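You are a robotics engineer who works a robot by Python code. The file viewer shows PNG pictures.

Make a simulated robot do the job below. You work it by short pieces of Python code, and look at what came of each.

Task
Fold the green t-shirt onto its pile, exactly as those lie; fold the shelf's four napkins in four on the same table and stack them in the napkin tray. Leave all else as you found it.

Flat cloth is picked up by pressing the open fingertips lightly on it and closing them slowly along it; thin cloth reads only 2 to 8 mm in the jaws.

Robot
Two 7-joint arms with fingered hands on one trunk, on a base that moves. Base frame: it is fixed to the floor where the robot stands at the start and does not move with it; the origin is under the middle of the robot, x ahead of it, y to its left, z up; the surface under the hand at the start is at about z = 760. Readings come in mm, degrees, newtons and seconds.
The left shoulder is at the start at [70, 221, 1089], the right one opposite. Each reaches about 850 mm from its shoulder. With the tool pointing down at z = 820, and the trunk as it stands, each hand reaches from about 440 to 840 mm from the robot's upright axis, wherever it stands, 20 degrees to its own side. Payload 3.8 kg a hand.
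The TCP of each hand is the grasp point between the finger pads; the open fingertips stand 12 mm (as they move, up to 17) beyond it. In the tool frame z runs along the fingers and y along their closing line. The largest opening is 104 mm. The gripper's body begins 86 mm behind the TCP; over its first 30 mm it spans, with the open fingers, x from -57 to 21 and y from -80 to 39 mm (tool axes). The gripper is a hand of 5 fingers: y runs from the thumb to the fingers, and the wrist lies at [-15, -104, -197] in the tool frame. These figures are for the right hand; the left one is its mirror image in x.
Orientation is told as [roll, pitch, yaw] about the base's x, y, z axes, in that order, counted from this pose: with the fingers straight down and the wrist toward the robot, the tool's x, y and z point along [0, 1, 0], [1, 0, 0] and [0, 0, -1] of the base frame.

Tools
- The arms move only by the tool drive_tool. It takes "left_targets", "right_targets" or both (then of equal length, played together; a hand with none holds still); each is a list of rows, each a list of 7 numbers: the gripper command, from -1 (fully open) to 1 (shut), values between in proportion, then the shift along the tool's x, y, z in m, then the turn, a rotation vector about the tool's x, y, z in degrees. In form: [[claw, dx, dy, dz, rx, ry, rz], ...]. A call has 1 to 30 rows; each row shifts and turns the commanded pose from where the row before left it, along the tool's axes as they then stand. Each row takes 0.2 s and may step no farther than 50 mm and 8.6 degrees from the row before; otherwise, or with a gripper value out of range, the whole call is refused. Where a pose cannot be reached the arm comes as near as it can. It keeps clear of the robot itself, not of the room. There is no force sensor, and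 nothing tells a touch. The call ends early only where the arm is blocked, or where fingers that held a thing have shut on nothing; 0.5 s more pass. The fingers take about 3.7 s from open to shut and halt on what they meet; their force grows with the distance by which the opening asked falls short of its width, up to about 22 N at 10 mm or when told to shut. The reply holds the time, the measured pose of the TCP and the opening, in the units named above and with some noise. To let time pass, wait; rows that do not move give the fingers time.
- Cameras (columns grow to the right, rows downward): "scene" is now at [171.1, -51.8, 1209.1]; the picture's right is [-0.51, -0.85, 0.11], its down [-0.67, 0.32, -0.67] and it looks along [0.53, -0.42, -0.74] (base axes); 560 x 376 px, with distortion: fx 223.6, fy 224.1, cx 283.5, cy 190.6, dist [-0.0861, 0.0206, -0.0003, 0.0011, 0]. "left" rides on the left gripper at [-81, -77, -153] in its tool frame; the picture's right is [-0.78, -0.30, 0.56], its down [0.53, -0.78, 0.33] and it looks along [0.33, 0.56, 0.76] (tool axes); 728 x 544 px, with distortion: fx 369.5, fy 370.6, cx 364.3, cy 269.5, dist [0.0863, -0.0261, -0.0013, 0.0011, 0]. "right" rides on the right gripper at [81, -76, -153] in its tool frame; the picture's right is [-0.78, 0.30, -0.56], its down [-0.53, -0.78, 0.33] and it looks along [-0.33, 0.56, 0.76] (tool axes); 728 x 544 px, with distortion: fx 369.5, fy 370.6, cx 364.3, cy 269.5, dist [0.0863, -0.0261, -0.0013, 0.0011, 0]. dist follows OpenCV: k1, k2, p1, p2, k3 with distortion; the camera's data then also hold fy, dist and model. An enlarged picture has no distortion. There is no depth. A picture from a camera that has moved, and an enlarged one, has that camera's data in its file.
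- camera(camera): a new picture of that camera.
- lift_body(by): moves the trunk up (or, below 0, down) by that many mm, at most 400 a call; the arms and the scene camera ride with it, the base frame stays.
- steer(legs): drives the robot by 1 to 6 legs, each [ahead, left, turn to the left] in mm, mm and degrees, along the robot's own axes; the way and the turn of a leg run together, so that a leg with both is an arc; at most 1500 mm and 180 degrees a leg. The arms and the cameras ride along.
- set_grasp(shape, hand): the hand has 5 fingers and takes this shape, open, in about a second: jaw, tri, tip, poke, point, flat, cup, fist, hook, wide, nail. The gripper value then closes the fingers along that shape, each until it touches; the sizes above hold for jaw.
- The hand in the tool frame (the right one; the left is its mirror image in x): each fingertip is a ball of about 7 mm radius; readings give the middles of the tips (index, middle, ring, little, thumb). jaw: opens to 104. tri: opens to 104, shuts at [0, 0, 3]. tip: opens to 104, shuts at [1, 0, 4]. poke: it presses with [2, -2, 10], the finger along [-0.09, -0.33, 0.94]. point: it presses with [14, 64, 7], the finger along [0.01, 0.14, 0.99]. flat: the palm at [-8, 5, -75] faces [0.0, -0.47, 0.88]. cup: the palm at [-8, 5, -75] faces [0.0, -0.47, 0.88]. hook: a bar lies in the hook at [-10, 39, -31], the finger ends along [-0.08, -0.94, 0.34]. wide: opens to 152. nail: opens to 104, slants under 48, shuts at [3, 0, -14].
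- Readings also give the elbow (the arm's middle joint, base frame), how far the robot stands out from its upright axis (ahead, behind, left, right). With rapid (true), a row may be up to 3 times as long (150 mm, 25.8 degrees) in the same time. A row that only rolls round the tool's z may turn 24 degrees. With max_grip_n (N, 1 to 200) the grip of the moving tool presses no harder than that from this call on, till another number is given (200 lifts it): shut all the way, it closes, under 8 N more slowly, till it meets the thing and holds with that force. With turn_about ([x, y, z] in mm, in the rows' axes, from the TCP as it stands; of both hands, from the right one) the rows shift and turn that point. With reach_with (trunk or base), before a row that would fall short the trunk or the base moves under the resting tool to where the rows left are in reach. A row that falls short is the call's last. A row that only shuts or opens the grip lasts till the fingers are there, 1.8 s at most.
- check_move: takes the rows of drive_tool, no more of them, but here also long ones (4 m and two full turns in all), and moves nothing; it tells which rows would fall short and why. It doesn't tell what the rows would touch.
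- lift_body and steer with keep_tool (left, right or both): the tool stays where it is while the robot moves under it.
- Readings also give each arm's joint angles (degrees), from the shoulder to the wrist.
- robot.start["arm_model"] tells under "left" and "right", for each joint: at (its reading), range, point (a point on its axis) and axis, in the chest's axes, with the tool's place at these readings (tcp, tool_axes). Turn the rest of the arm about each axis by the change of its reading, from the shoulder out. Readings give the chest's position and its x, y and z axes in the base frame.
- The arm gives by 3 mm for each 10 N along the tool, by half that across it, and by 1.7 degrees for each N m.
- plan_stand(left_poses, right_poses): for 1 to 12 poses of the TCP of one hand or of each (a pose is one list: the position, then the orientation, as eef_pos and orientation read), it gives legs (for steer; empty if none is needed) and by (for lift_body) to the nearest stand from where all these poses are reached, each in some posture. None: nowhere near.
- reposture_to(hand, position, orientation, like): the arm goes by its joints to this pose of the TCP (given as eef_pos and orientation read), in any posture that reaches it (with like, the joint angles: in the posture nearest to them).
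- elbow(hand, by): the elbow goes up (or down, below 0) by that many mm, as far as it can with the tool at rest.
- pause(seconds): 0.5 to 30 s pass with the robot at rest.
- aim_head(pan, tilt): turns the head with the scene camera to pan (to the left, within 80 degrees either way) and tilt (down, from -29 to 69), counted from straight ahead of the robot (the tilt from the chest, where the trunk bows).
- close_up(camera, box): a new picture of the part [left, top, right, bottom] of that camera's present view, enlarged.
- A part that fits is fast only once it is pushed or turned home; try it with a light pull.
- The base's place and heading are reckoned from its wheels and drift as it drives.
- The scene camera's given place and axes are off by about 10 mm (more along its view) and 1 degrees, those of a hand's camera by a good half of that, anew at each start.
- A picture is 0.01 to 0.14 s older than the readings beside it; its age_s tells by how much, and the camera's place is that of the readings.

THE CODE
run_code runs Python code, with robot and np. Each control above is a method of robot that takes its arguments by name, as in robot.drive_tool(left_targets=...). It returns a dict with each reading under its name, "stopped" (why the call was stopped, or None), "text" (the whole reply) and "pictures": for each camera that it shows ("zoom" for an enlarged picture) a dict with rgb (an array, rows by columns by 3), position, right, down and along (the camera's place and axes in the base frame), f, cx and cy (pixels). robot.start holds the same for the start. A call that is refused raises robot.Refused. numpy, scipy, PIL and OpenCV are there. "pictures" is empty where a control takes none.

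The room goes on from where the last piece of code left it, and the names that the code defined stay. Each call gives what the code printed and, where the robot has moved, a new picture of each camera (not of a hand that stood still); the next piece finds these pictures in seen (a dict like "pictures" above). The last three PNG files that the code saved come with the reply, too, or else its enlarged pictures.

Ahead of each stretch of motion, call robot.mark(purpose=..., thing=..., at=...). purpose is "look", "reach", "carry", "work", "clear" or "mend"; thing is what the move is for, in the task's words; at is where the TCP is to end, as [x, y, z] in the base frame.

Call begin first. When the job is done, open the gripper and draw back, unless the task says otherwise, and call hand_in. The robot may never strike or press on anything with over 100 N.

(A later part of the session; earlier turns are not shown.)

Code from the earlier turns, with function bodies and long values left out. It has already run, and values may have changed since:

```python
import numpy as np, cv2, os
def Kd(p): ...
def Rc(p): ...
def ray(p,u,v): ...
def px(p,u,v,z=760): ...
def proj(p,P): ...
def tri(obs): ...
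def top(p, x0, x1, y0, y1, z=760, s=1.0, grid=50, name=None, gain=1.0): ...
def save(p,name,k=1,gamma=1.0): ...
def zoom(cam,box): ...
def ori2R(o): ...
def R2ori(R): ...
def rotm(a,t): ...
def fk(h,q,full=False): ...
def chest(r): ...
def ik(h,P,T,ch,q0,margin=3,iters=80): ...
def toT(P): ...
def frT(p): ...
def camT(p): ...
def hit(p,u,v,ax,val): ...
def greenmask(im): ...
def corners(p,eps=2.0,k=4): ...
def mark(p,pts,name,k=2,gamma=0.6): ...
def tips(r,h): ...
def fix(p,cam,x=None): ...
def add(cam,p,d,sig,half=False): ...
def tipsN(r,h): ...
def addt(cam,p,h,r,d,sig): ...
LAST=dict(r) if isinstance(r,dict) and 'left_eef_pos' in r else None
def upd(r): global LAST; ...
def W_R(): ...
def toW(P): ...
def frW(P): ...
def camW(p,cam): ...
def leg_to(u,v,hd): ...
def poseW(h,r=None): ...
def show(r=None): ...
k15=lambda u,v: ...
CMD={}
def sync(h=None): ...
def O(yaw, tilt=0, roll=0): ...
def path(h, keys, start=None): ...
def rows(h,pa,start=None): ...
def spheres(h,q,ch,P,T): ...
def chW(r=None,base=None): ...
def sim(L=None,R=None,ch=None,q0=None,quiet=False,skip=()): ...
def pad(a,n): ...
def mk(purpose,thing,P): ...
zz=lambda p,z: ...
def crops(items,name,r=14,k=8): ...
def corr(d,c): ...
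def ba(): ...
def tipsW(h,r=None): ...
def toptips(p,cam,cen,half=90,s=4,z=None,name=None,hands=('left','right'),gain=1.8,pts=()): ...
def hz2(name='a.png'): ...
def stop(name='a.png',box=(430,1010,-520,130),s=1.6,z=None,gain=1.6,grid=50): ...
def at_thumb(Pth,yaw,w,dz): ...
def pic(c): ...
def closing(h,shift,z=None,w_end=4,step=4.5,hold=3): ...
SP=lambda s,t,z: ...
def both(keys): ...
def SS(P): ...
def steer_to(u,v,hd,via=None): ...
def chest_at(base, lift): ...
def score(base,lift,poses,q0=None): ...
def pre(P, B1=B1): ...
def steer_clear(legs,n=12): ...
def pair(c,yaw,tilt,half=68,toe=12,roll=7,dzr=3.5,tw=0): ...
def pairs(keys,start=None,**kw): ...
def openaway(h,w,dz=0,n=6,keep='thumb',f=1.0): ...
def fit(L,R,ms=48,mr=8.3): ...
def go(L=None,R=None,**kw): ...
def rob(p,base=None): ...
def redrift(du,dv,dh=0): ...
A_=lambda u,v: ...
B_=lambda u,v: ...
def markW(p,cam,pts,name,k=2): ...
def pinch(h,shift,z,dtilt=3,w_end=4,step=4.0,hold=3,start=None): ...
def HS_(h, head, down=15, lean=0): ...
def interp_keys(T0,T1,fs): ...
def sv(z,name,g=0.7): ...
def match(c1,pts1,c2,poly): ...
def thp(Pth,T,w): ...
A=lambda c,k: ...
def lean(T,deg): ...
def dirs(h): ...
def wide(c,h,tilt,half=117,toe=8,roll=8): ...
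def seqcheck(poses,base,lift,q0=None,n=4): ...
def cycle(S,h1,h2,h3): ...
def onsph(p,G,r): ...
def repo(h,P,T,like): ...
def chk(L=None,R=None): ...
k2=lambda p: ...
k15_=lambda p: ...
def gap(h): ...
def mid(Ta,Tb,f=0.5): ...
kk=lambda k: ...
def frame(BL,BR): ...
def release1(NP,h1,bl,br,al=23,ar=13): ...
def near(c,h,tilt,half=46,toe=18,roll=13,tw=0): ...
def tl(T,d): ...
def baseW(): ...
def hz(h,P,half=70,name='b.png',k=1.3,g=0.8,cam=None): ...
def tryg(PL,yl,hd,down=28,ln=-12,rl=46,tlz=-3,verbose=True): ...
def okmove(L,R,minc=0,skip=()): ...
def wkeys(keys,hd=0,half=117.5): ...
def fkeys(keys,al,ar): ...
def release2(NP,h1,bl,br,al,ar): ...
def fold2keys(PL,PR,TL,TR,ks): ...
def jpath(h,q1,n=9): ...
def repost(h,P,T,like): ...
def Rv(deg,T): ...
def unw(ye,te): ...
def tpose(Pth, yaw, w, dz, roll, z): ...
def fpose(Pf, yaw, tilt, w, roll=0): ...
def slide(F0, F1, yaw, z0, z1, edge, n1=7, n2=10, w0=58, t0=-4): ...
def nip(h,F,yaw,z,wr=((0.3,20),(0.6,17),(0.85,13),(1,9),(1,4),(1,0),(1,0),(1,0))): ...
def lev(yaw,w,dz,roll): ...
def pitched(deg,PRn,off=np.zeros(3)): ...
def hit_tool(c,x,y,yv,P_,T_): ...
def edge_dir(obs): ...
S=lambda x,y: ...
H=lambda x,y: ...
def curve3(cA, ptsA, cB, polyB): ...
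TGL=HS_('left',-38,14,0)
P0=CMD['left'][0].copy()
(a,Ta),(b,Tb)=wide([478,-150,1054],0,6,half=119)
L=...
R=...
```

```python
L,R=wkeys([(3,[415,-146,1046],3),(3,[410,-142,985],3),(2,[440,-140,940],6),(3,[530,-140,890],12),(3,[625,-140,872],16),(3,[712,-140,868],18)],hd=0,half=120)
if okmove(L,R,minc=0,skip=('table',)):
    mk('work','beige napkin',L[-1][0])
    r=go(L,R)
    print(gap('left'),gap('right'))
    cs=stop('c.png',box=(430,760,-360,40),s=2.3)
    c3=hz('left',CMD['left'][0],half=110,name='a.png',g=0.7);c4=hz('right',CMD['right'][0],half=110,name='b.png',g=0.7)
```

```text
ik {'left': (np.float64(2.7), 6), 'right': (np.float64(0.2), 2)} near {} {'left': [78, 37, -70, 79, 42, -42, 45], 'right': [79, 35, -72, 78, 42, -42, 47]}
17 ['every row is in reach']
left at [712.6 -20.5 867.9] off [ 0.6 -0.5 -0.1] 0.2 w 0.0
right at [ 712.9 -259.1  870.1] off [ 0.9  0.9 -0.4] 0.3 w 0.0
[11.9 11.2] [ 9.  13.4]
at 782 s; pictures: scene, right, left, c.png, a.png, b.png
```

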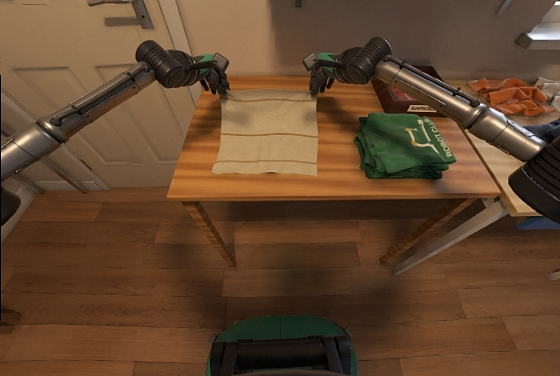

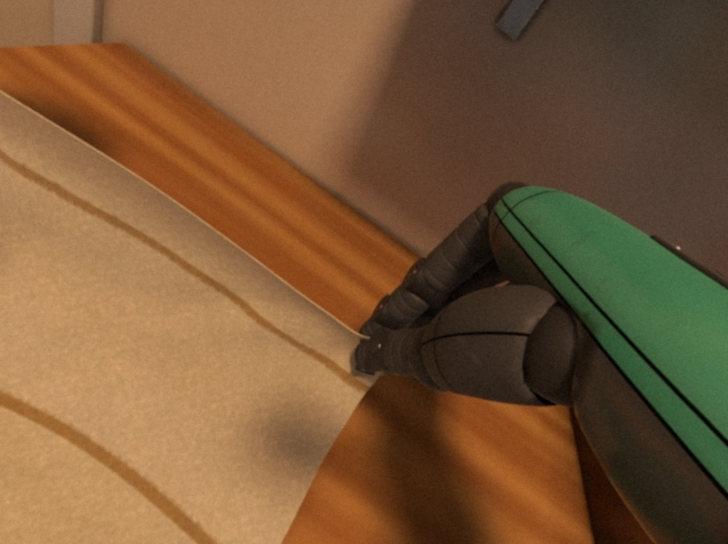

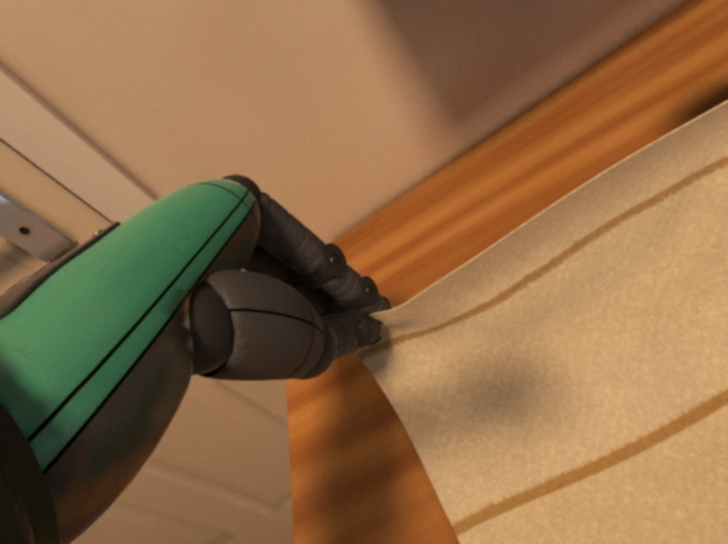

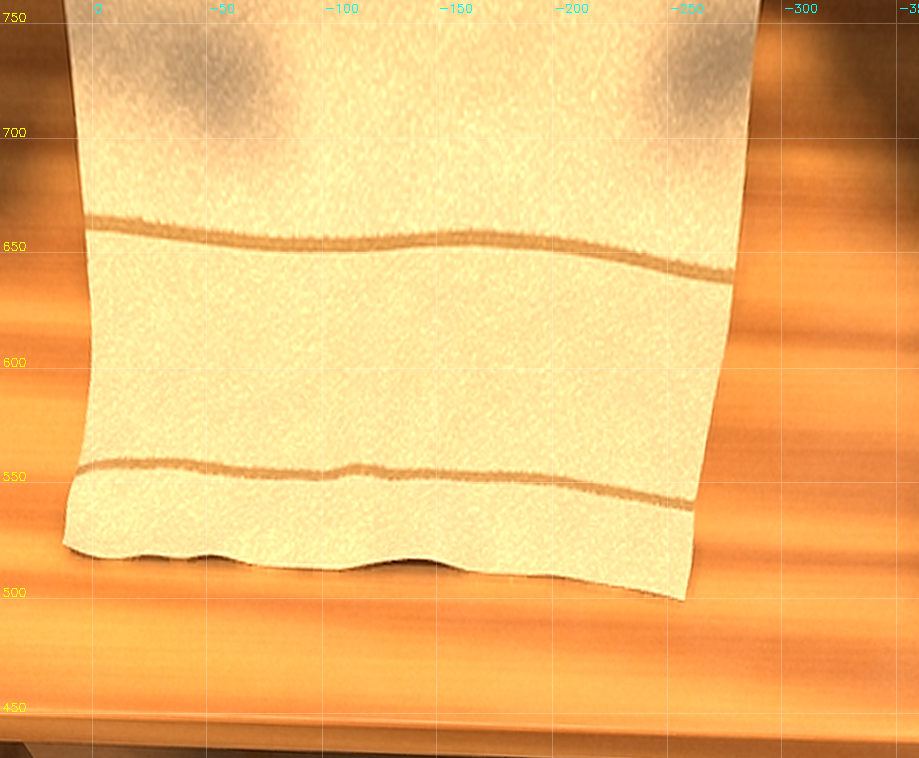

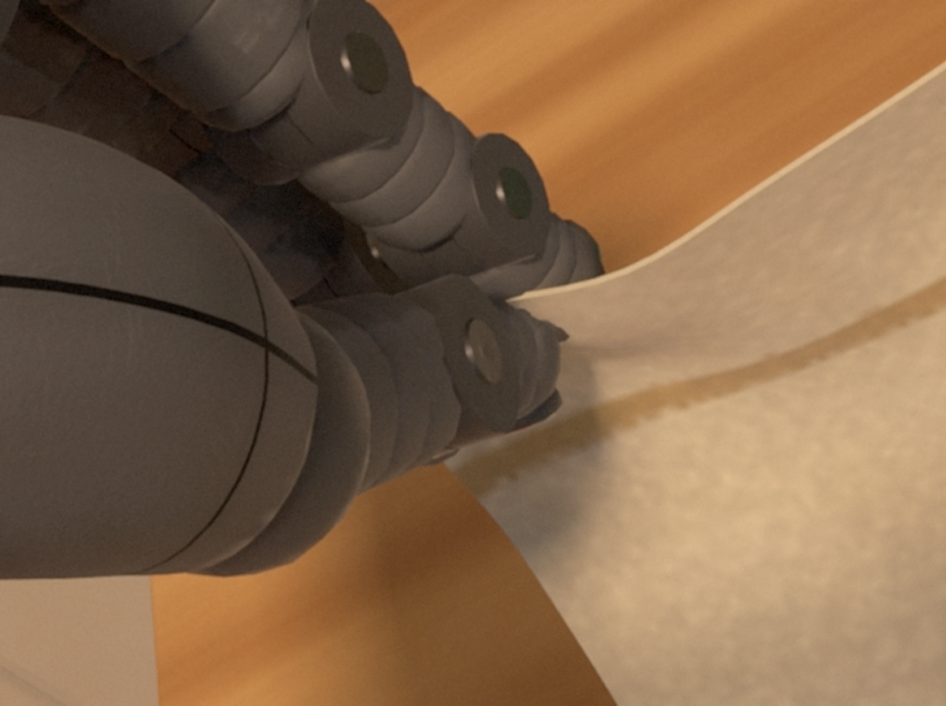

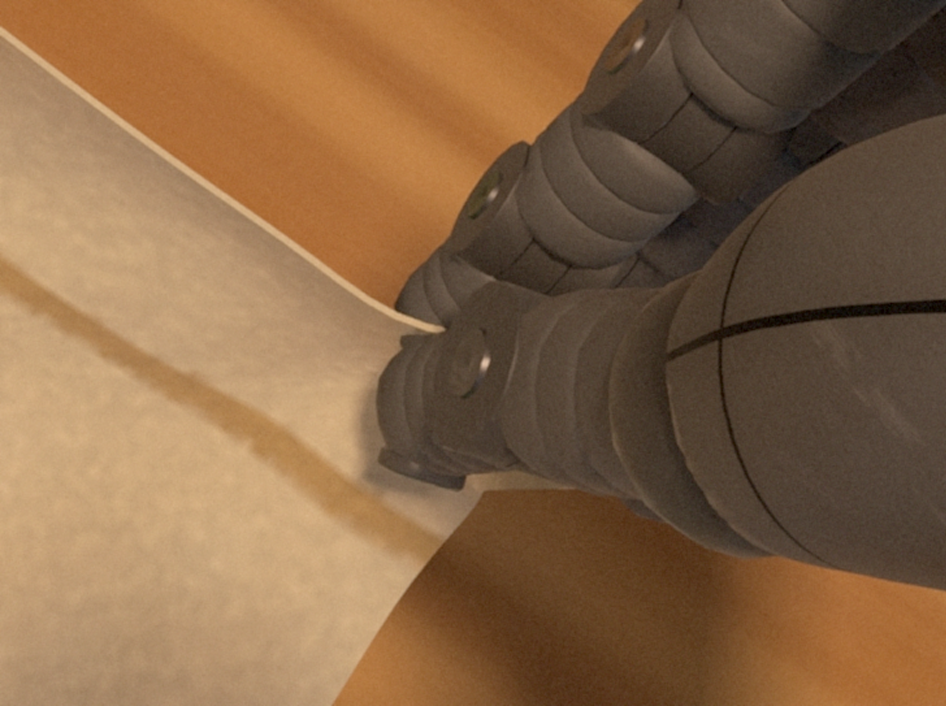

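```python
NP,e1,e2,h1,W=frame([520,13],[500,-258]);bl=16;br=W-15;al=14;ar=13
L,R=fkeys([(2,135,872,20),(2,98,860,23),(2,66,831,27),(2,35,801,30),(2,13,785,31)],al,ar)
if okmove(L,R,minc=0,skip=('table',)):
    mk('work','beige napkin',NP(al,bl,779))
    r=go(L,R)
    print(gap('left'),gap('right'))
    cs=stop('c.png',box=(430,760,-360,40),s=2.3)
    cl=hz('left',CMD['left'][0],half=150,name='a.png');cr=hz('right',CMD['right'][0],half=150,name='b.png')
```

```text
ik {'left': (np.float64(0.0), 9), 'right': (np.float64(0.1), 0)} near {} {'left': [40, 59, -59, 115, -10, -33, 80], 'right': [49, 52, -73, 119, -17, -54, 90]}
10 ['every row is in reach']
left at [546.2  -5.1 785.1] off [ 0.5 -0.2  0.1] 0.4 w 0.0
right at [ 528.  -244.7  787.4] off [ 1.   0.2 -0.1] 0.1 w 0.0
[11.9 11. ] [10.7 14.8]
at 785 s; pictures: scene, right, left, c.png, a.png, b.png
```

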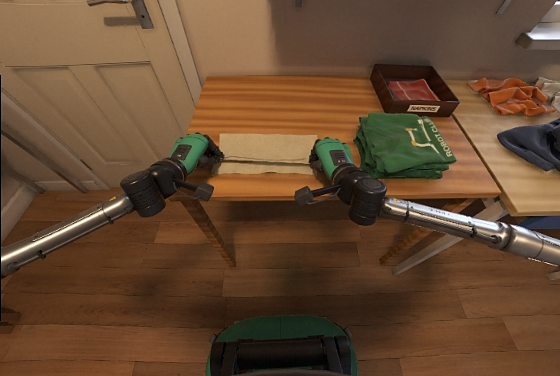

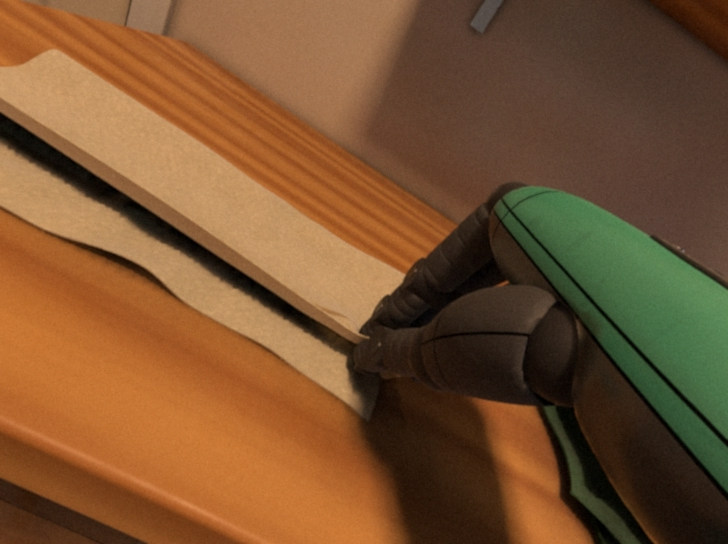

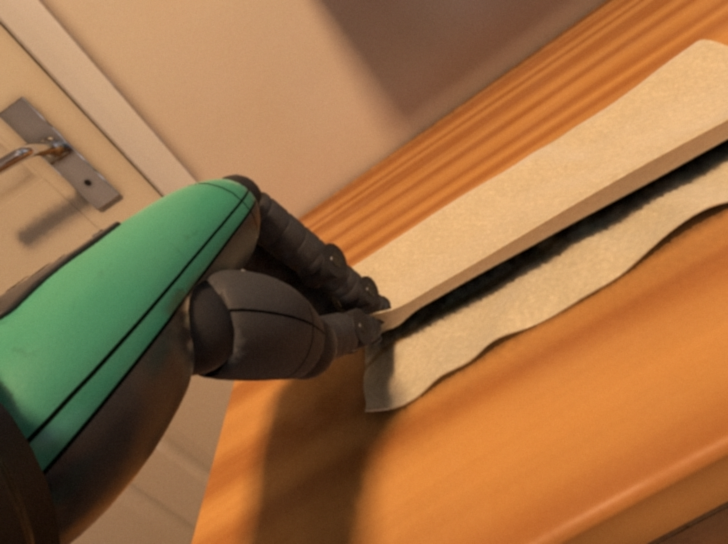

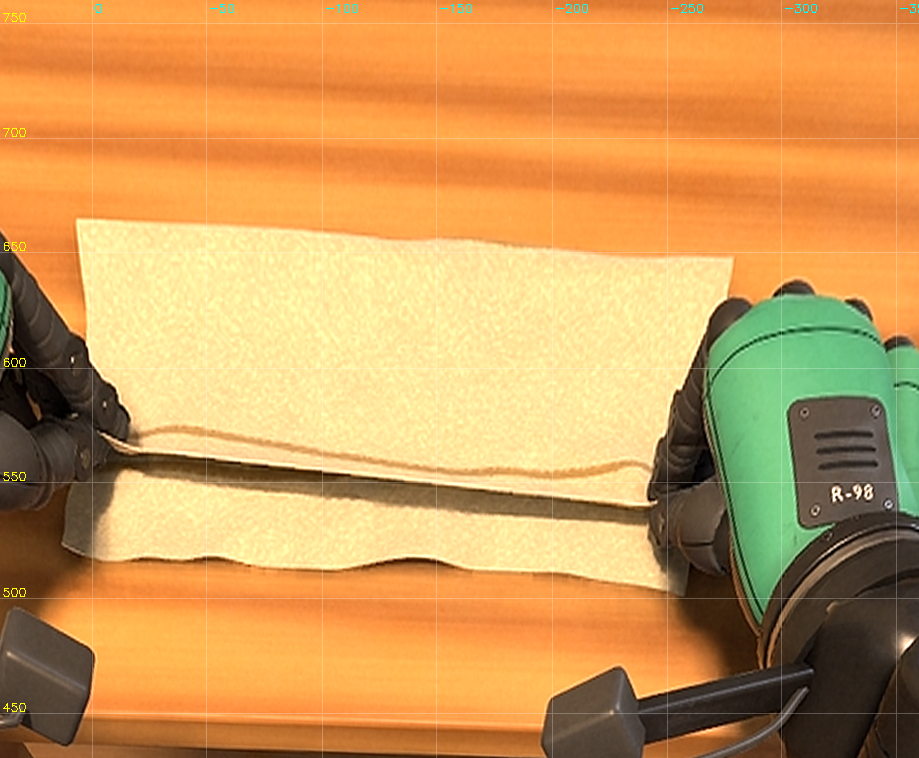

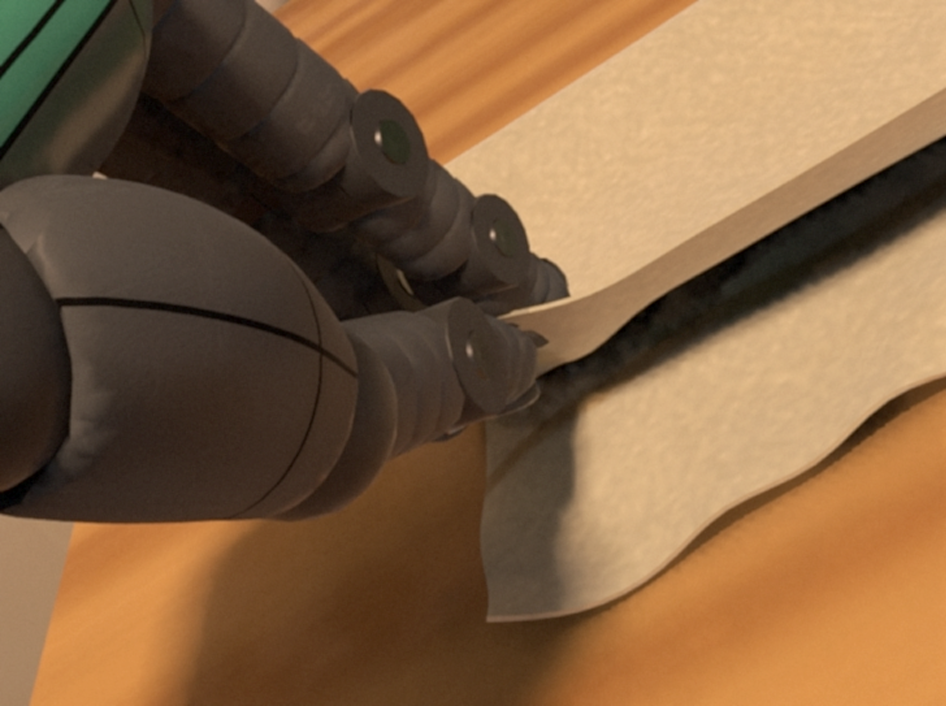

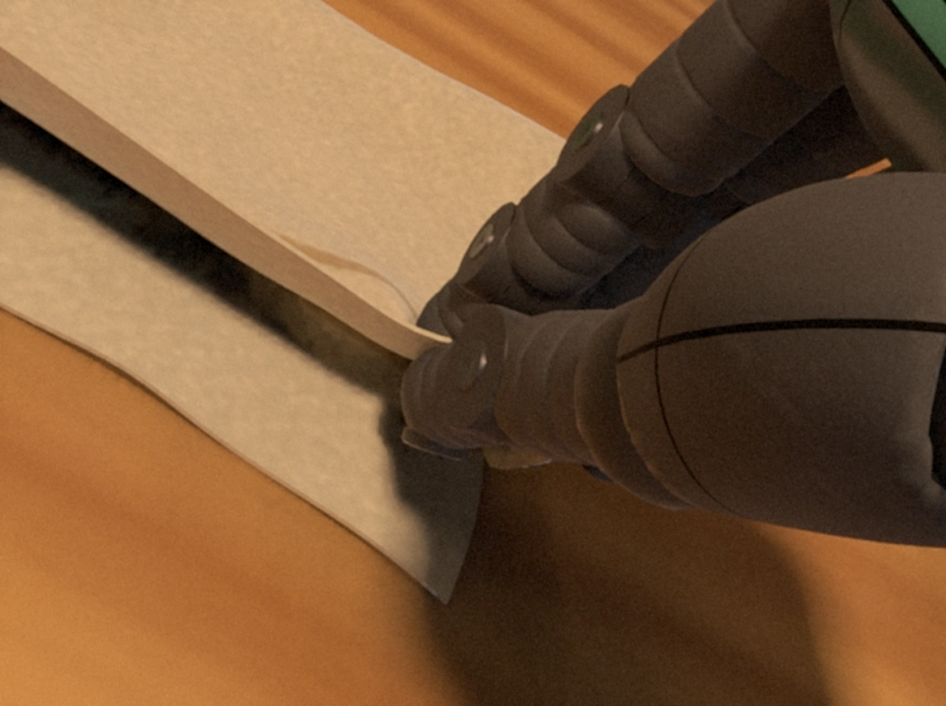

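```python
L,R=fkeys([(2,0,778.5,31)],al,ar)
L+=path('left',[(3,NP(al-8,bl,781),O(h1-6,17,-4),20),(3,NP(al-42,bl,782),O(h1-6,10,-4),26),(2,NP(al-46,bl,815),O(h1-6,6,-3),34),(5,*fpose([626,-16,822],-8,-5,66))],start=L[-1])
R+=path('right',[(3,NP(ar-8,br,782.5),O(h1+7,17,4),20),(3,NP(ar-42,br,784),O(h1+8,10,5),26),(2,NP(ar-46,br-2,820),O(h1+19,8,4),34),(5,*fpose([515,-236,835],55,-2,62))],start=R[-1])
if okmove(L,R,minc=0,skip=('table',)):
    mk('clear','beige napkin',L[-1][0])
    r=go(L,R)
    print(LAST['left_joint angles'],LAST['right_joint angles'])
    cs=stop('c.png',box=(430,760,-360,40),s=2.3)
    cz=hz('scene',[570,-130,765],half=66,name='a.png',k=2,g=0.8)
```

```text
ik {'left': (np.float64(0.3), 0), 'right': (np.float64(0.1), 1)} near {} {'left': [71, 41, -64, 96, 47, -73, 42], 'right': [77, 56, -74, 110, 79, -56, -4]}
15 ['every row is in reach']
left at [587.7 -11.1 829.4] off [ 1.3 -0.6 -0.3] 0.3 w 66.8
right at [ 494.3 -266.8  840.6] off [1.3 0.6 0.1] 0.4 w 59.2
[71.6, 40.7, -64.4, 95.6, 47.9, -73.2, 42.4] [74.9, 55.7, -71.1, 109.8, 78.7, -57.3, -4.7]
at 788 s; pictures: scene, right, left, c.png, a.png
```

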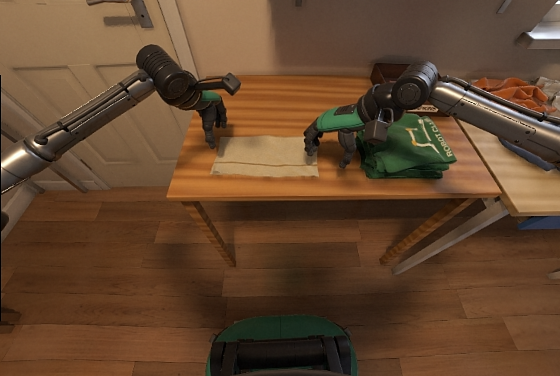

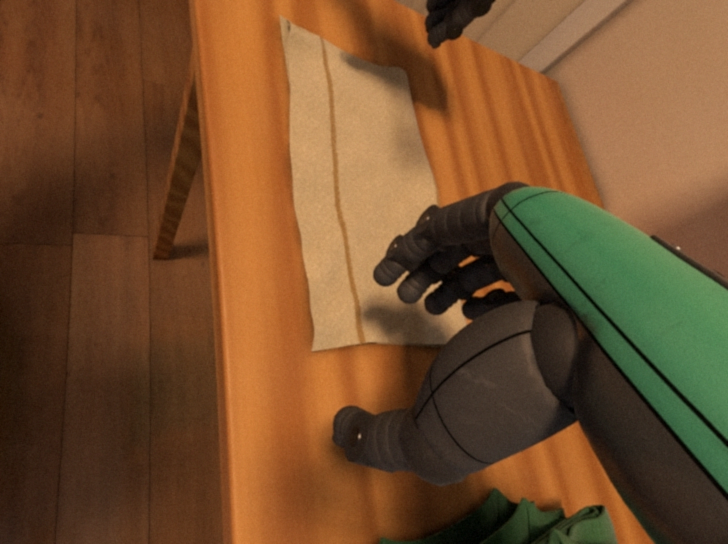

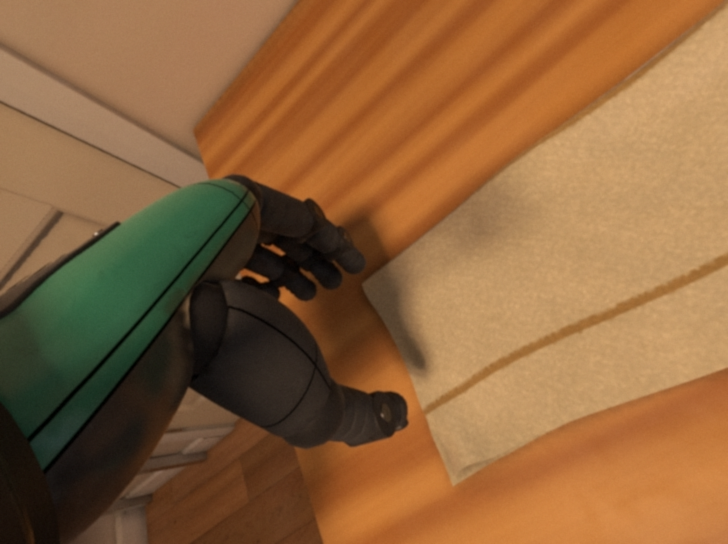

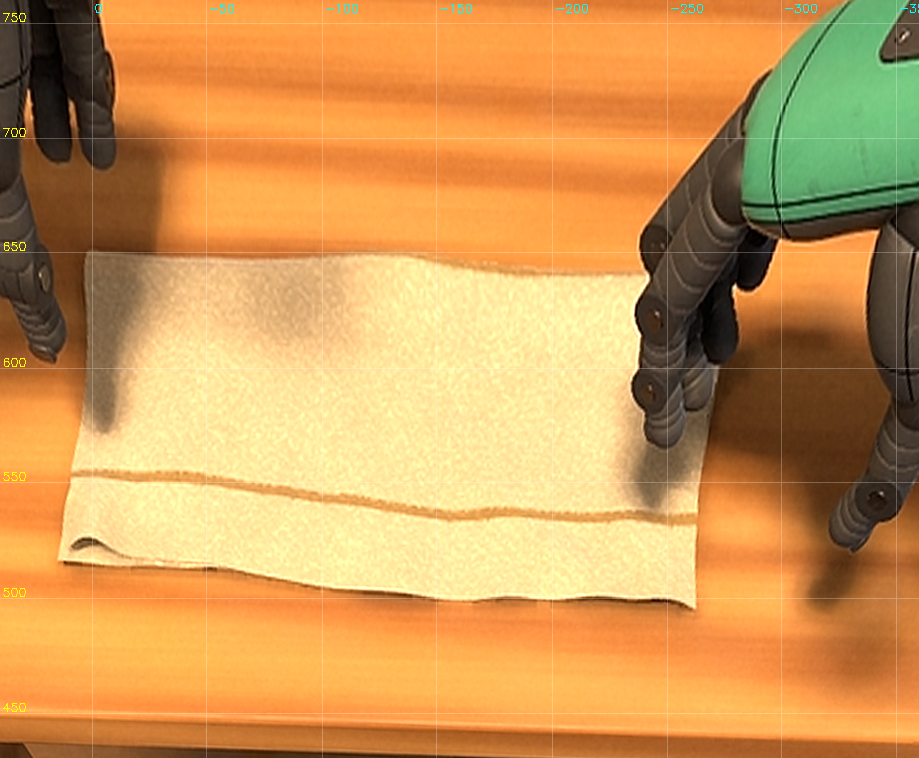

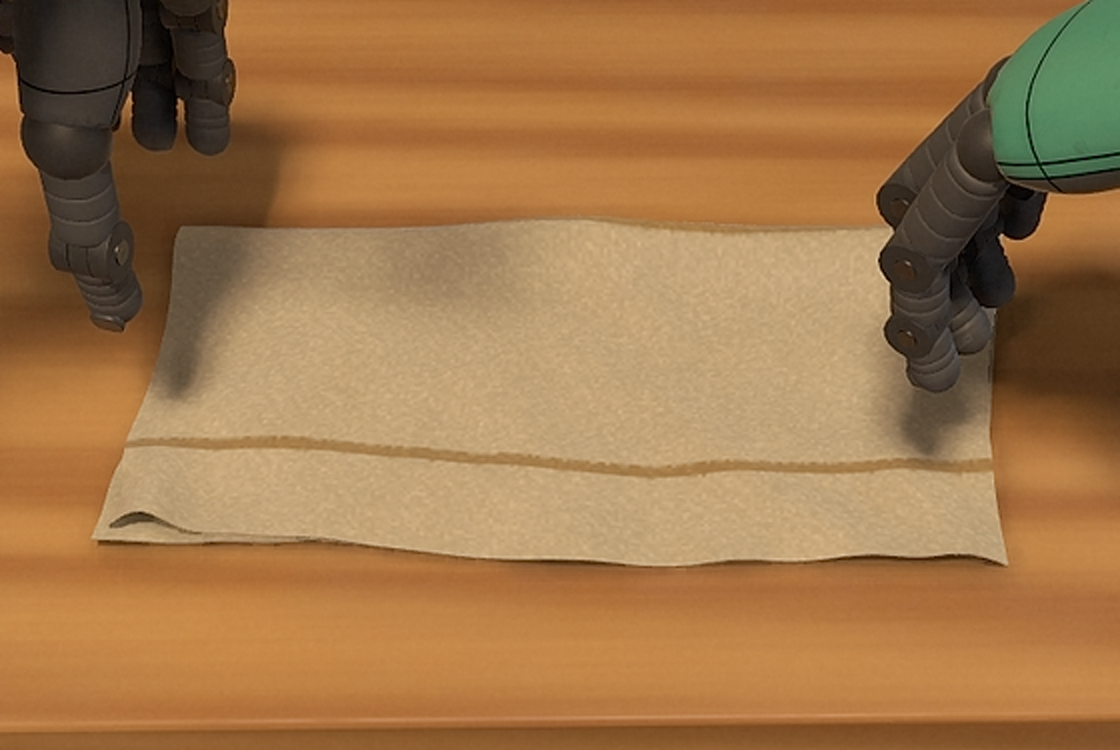

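```python
def turnstrip(FL,FR,yl,yr,c0,c1,ang,zl,zr,n=15,w=68,t=-5):
    L=[];R=[]
    for f in np.linspace(0,1,n+1)[1:]:
        s=0.5*f+0.5*(3*f*f-2*f**3);a=np.radians(ang*s);M=np.array([[np.cos(a),-np.sin(a)],[np.sin(a),np.cos(a)]]);c=np.array(c0)+(np.array(c1)-c0)*min(1,s*1.3)
        L.append(fpose([*(c+M@(np.array(FL)-c0)),zl],yl+ang*s,t,w));R.append(fpose([*(c+M@(np.array(FR)-c0)),zr],yr+ang*s,t,w))
    return L,R
FL=[622.,-23];FR=[520.,-240];c0=np.array([575.,-130]);c1=np.array([612.,-125])
La=path('left',[(3,*fpose([*FL,800],-8,-5,68)),(3,*fpose([*FL,777],-8,-5,68)),(2,*fpose([*FL,764],-8,-5,68))])
Ra=path('right',[(4,*fpose([*FR,803],90,-5,68)),(2,*fpose([*FR,782],98,-5,68)),(2,*fpose([*FR,769],98,-5,68))])
La,Ra=fit(La,Ra)
Lt,Rt=turnstrip(FL,FR,-8,98,c0,c1,-86,763.8,768.8)
print(Lt[-1][0],Rt[-1][0])
if okmove(La+Lt,Ra+Rt,minc=0,skip=('table',)):
    mk('work','beige napkin',La[-1][0])
    r=go(La,Ra)
    print(tipsW('left').round(1),tipsW('right').round(1))
```

```text
[ 724.87625072 -123.54535736  771.60098106] [458.35074704 -86.32658417 776.60098106]
ik {'left': (np.float64(76.0), 26), 'right': (np.float64(0.1), 10)} near {'arms': (30, 26, 'elbow', 'hand10')} {'left': [87, -7, -64, 5, 93, -71, -90], 'right': [69, 19, -80, 104, 31, -84, 68]}
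27 ['left hand would fall short: row 21, 22, 23, 24, 25, 26, 27 (row 21: the arm is stretched; short by 10.0 mm and 4.0 degrees; no clear posture reaches the last pose from here; it does with the base 100.0 mm ahead and 0.0 to the left and the trunk moved by -150.0; with reach_with the robot looks for a place from which the rows are in reach)']
NOT RUN
at 788 s; pictures: scene
```

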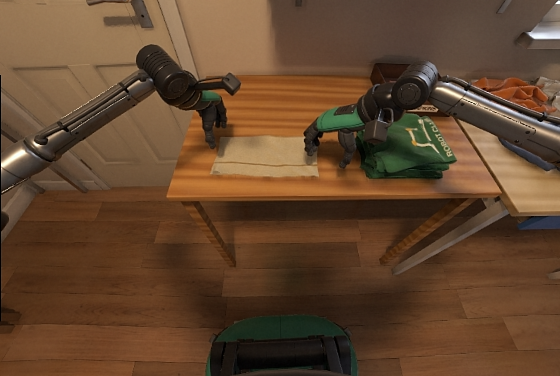

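```python
yl=33;c1=np.array([606.,-120]);FL=[621.,-22]
La=path('left',[(4,*fpose([*FL,800],yl-5,-5,68)),(2,*fpose([*FL,777],yl,-5,68)),(2,*fpose([*FL,764],yl,-5,68))])
La,Ra=fit(La,path('right',[(4,*fpose([*FR,803],90,-5,68)),(2,*fpose([*FR,782],98,-5,68)),(2,*fpose([*FR,769],98,-5,68))]))
Lt,Rt=turnstrip(FL,FR,yl,98,c0,c1,-86,763.8,768.8)
if okmove(La+Lt,Ra+Rt,minc=0,skip=('table',)):
    mk('work','beige napkin',La[-1][0])
    r=go(La,Ra)
    print(tipsW('left').round(1),tipsW('right').round(1))
```

```text
ik {'left': (np.float64(1.9), 26), 'right': (np.float64(0.1), 10)} near {'arms': (22, 26, 'elbow', 'hand10')} {'left': [85, -6, -59, 11, 78, -56, -46], 'right': [68, 19, -80, 104, 30, -85, 69]}
27 ['left hand would fall short: row 27 (row 27: the arm is stretched; short by 3.0 mm and 2.0 degrees; the last pose is in reach with the trunk moved by -100.0 mm; with reach_with the robot looks for a place from which the rows are in reach)']
NOT RUN
at 788 s; pictures: scene
```

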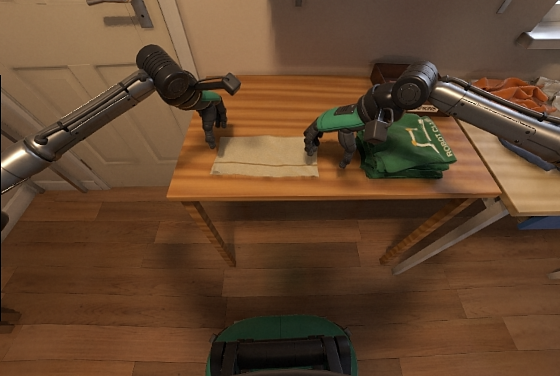

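```python
yl=48;c1=np.array([602.,-98]);FL=[621.,-22]
La=path('left',[(5,*fpose([*FL,800],yl-5,-5,68)),(2,*fpose([*FL,777],yl,-5,68)),(2,*fpose([*FL,764],yl,-5,68))])
La,Ra=fit(La,path('right',[(5,*fpose([*FR,803],92,-5,68)),(2,*fpose([*FR,782],98,-5,68)),(2,*fpose([*FR,769],98,-5,68))]))
Lt,Rt=turnstrip(FL,FR,yl,98,c0,c1,-86,763.8,768.8)
if okmove(La+Lt,Ra+Rt,minc=0,skip=('table',)):
    mk('work','beige napkin',La[-1][0])
    r=go(La,Ra)
    print(tipsW('left').round(1),tipsW('right').round(1))
```

```text
ik {'left': (np.float64(0.3), 14), 'right': (np.float64(0.1), 12)} near {'arms': (17, 28, 'fore', 'hand10')} {'left': [78, 10, -66, 45, 65, -56, -9], 'right': [69, 14, -80, 102, 30, -86, 70]}
29 ['every row is in reach']
left at [593.7 -52.8 774.5] off [ 0.1 -0.4  2.7] 0.4 w 70.0
right at [ 526.4 -280.4  777.2] off [0.7 0.2 0.4] 0.1 w 64.8
[[624.7 -26.6 767.3]
 [612.9 -15.5 766.9]
 [600.4  -3.3 770. ]
 [590.9   8.1 783.7]
 [566.1 -83.8 773.9]] [[ 515.4 -242.   770.7]
 [ 531.7 -238.6  769.3]
 [ 548.7 -236.   773.9]
 [ 562.1 -230.9  786.3]
 [ 532.5 -322.5  777.2]]
at 792 s; pictures: scene, right, left
```

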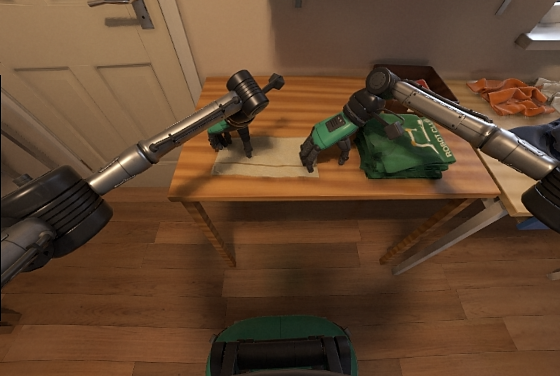

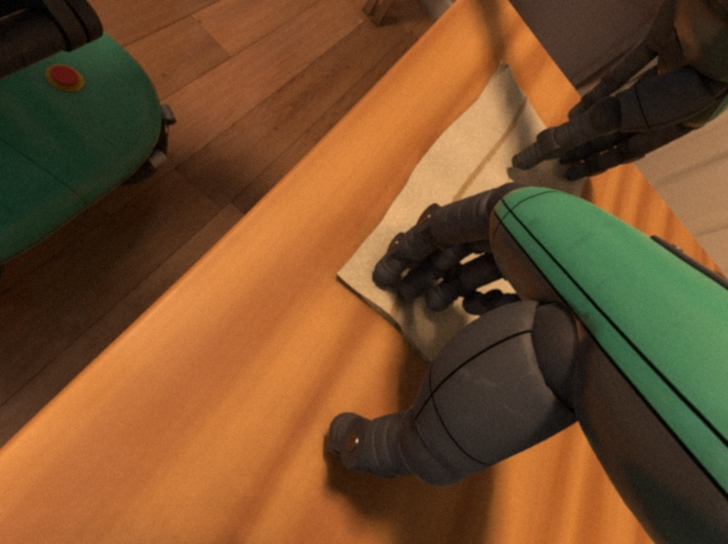

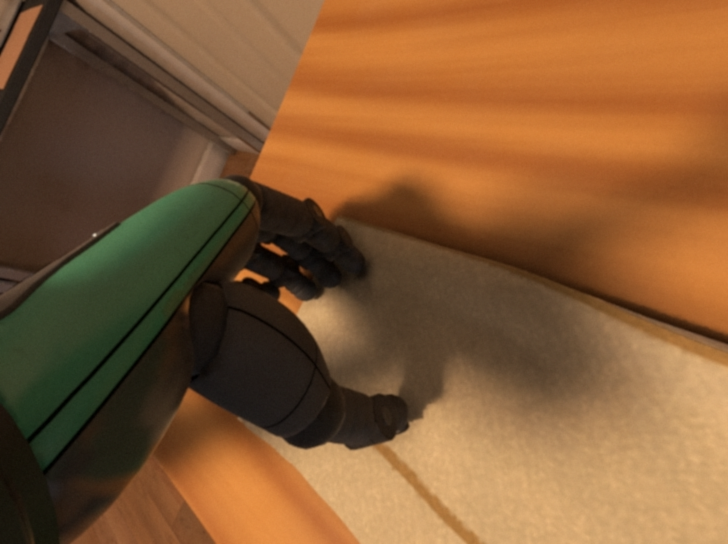

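```python
zr=765.8
r=go(None,[fpose([*FR,zr],98,-5,68)]*2);off=poseW('right')[0][2]-CMD['right'][0][2]
if off>1.3:
    Lt,Rt=turnstrip(FL,FR,yl,98,c0,c1,-86,763.8,zr)
    for i,k in enumerate(Rt): k[0][2]+=2.2*(i+1)/len(Rt)
    r=go(Lt,Rt)
    print(tipsW('left').round(1),tipsW('right').round(1))
    cs=stop('c.png',box=(430,800,-300,80),s=2.2)
    cl=hz('left',[640,-100,762],half=330,name='a.png');cr=hz('right',[540,-100,762],half=330,name='b.png')
```

```text
right at [ 526.9 -279.8  776.6] off [1.2 0.7 3. ] 0.5 w 64.8
left at [ 681.1 -111.8  774.2] off [ 0.5 -0.7  2.6] 0.4 w 70.8
right at [449.6 -59.3 780. ] off [1.2 0.  4.2] 0.9 w 66.0
[[ 709.4 -141.   767. ]
 [ 720.2 -129.   767.4]
 [ 730.9 -115.2  769.7]
 [ 741.6 -105.   783.4]
 [ 648.3  -86.5  773.7]] [[488.1 -45.3 773.1]
 [491.4 -62.  772.2]
 [495.4 -78.6 777.2]
 [501.1 -91.7 789.6]
 [407.9 -68.  779.5]]
at 796 s; pictures: scene, right, left, c.png, a.png, b.png
```

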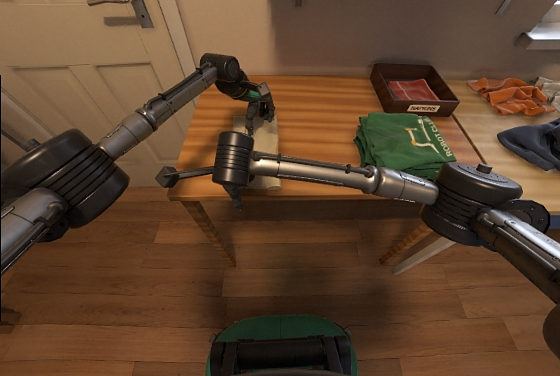

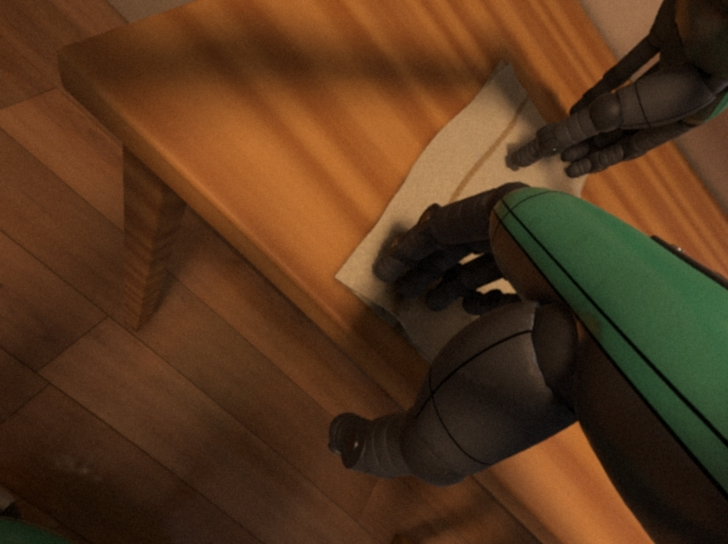

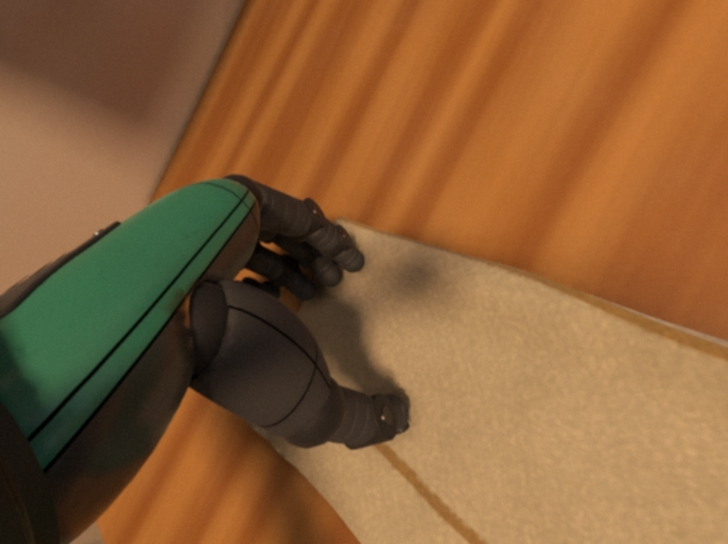

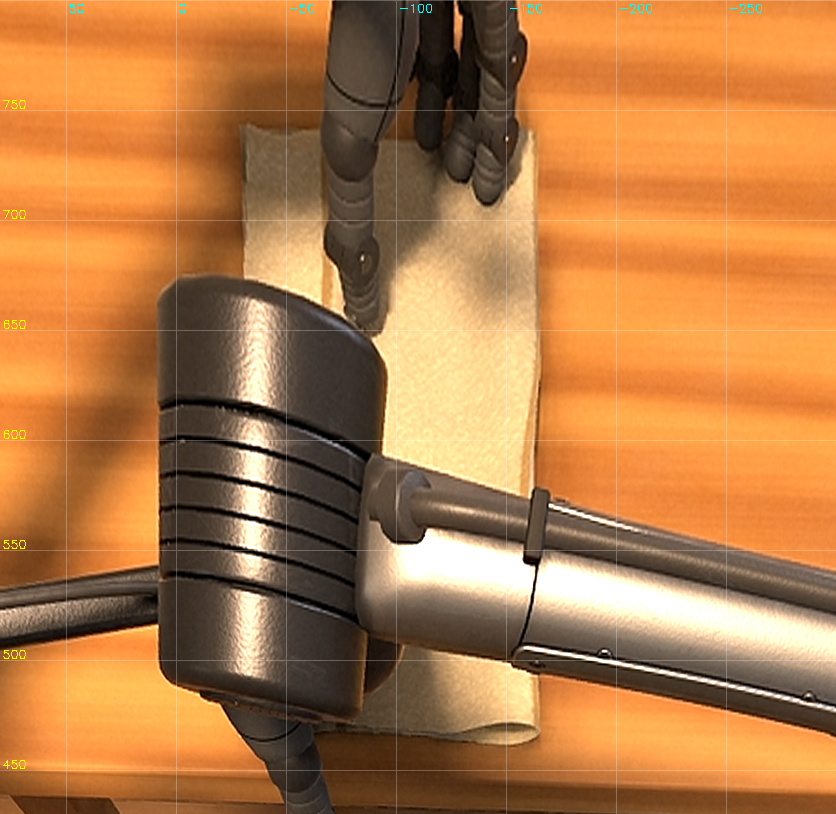

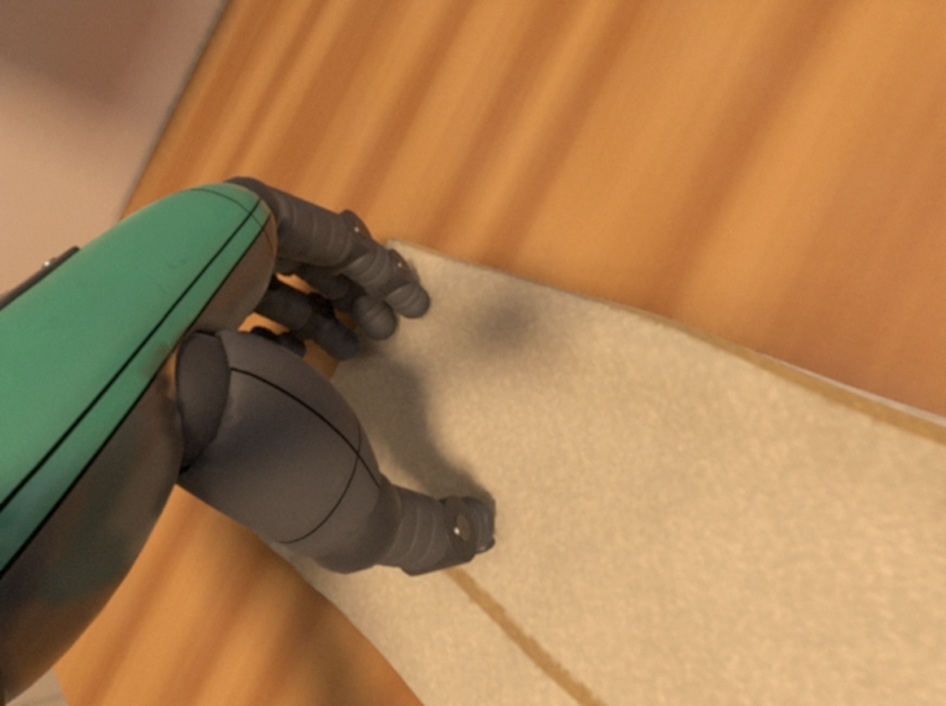

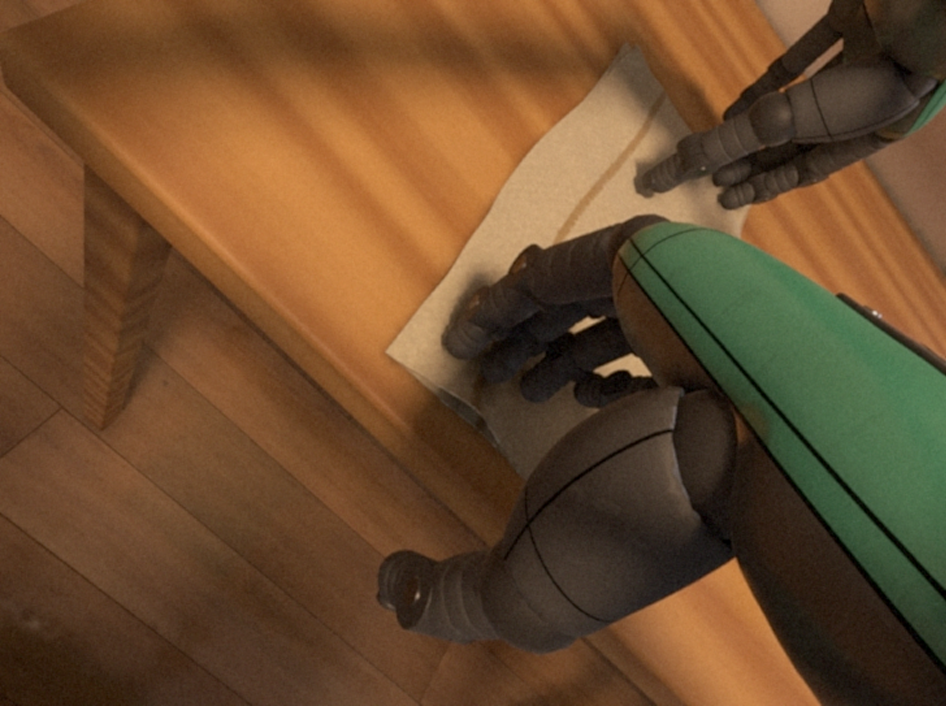

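```python
L=path('left',[(2,*fpose([712,-133,795],-38,-3,66)),(5,*fpose([600,-50,835],-33,8,58)),(5,*fpose([492,-46,800],-25,24,52))])
R=path('right',[(2,*fpose([489,-56,800],14,-1,66)),(5,*fpose([490,-135,812],23,16,56)),(5,*fpose([490,-145,804],25,24,52))])
if okmove(L,R,minc=0,skip=('table',)):
    mk('reach','beige napkin',L[-1][0])
    r=go(L,R)
    cs=stop('c.png',box=(420,800,-300,80),s=2.2)
    cl=hz('left',[475,-60,762],half=160,name=None);top(cl,430,560,-140,-10,z=762,s=6,grid=10,name='a.png',gain=1.3)
    cr=hz('right',[475,-135,762],half=160,name=None);top(cr,430,560,-190,-60,z=762,s=6,grid=10,name='b.png',gain=1.3)
```

```text
ik {'left': (np.float64(0.3), 0), 'right': (np.float64(0.3), 0)} near {'arms': (21, 0, 'fore', 'hand10')} {'left': [32, 63, -54, 130, 2, -41, 60], 'right': [60, 47, -84, 126, -3, -57, 74]}
12 ['every row is in reach']
left at [462.4 -32.7 790.6] off [-0.3 -0.3  0.4] 0.1 w 52.8
right at [ 461.5 -159.1  794.3] off [ 0.8 -0.5  0.1] 0.1 w 52.6
at 799 s; pictures: scene, right, left, c.png, a.png, b.png
```

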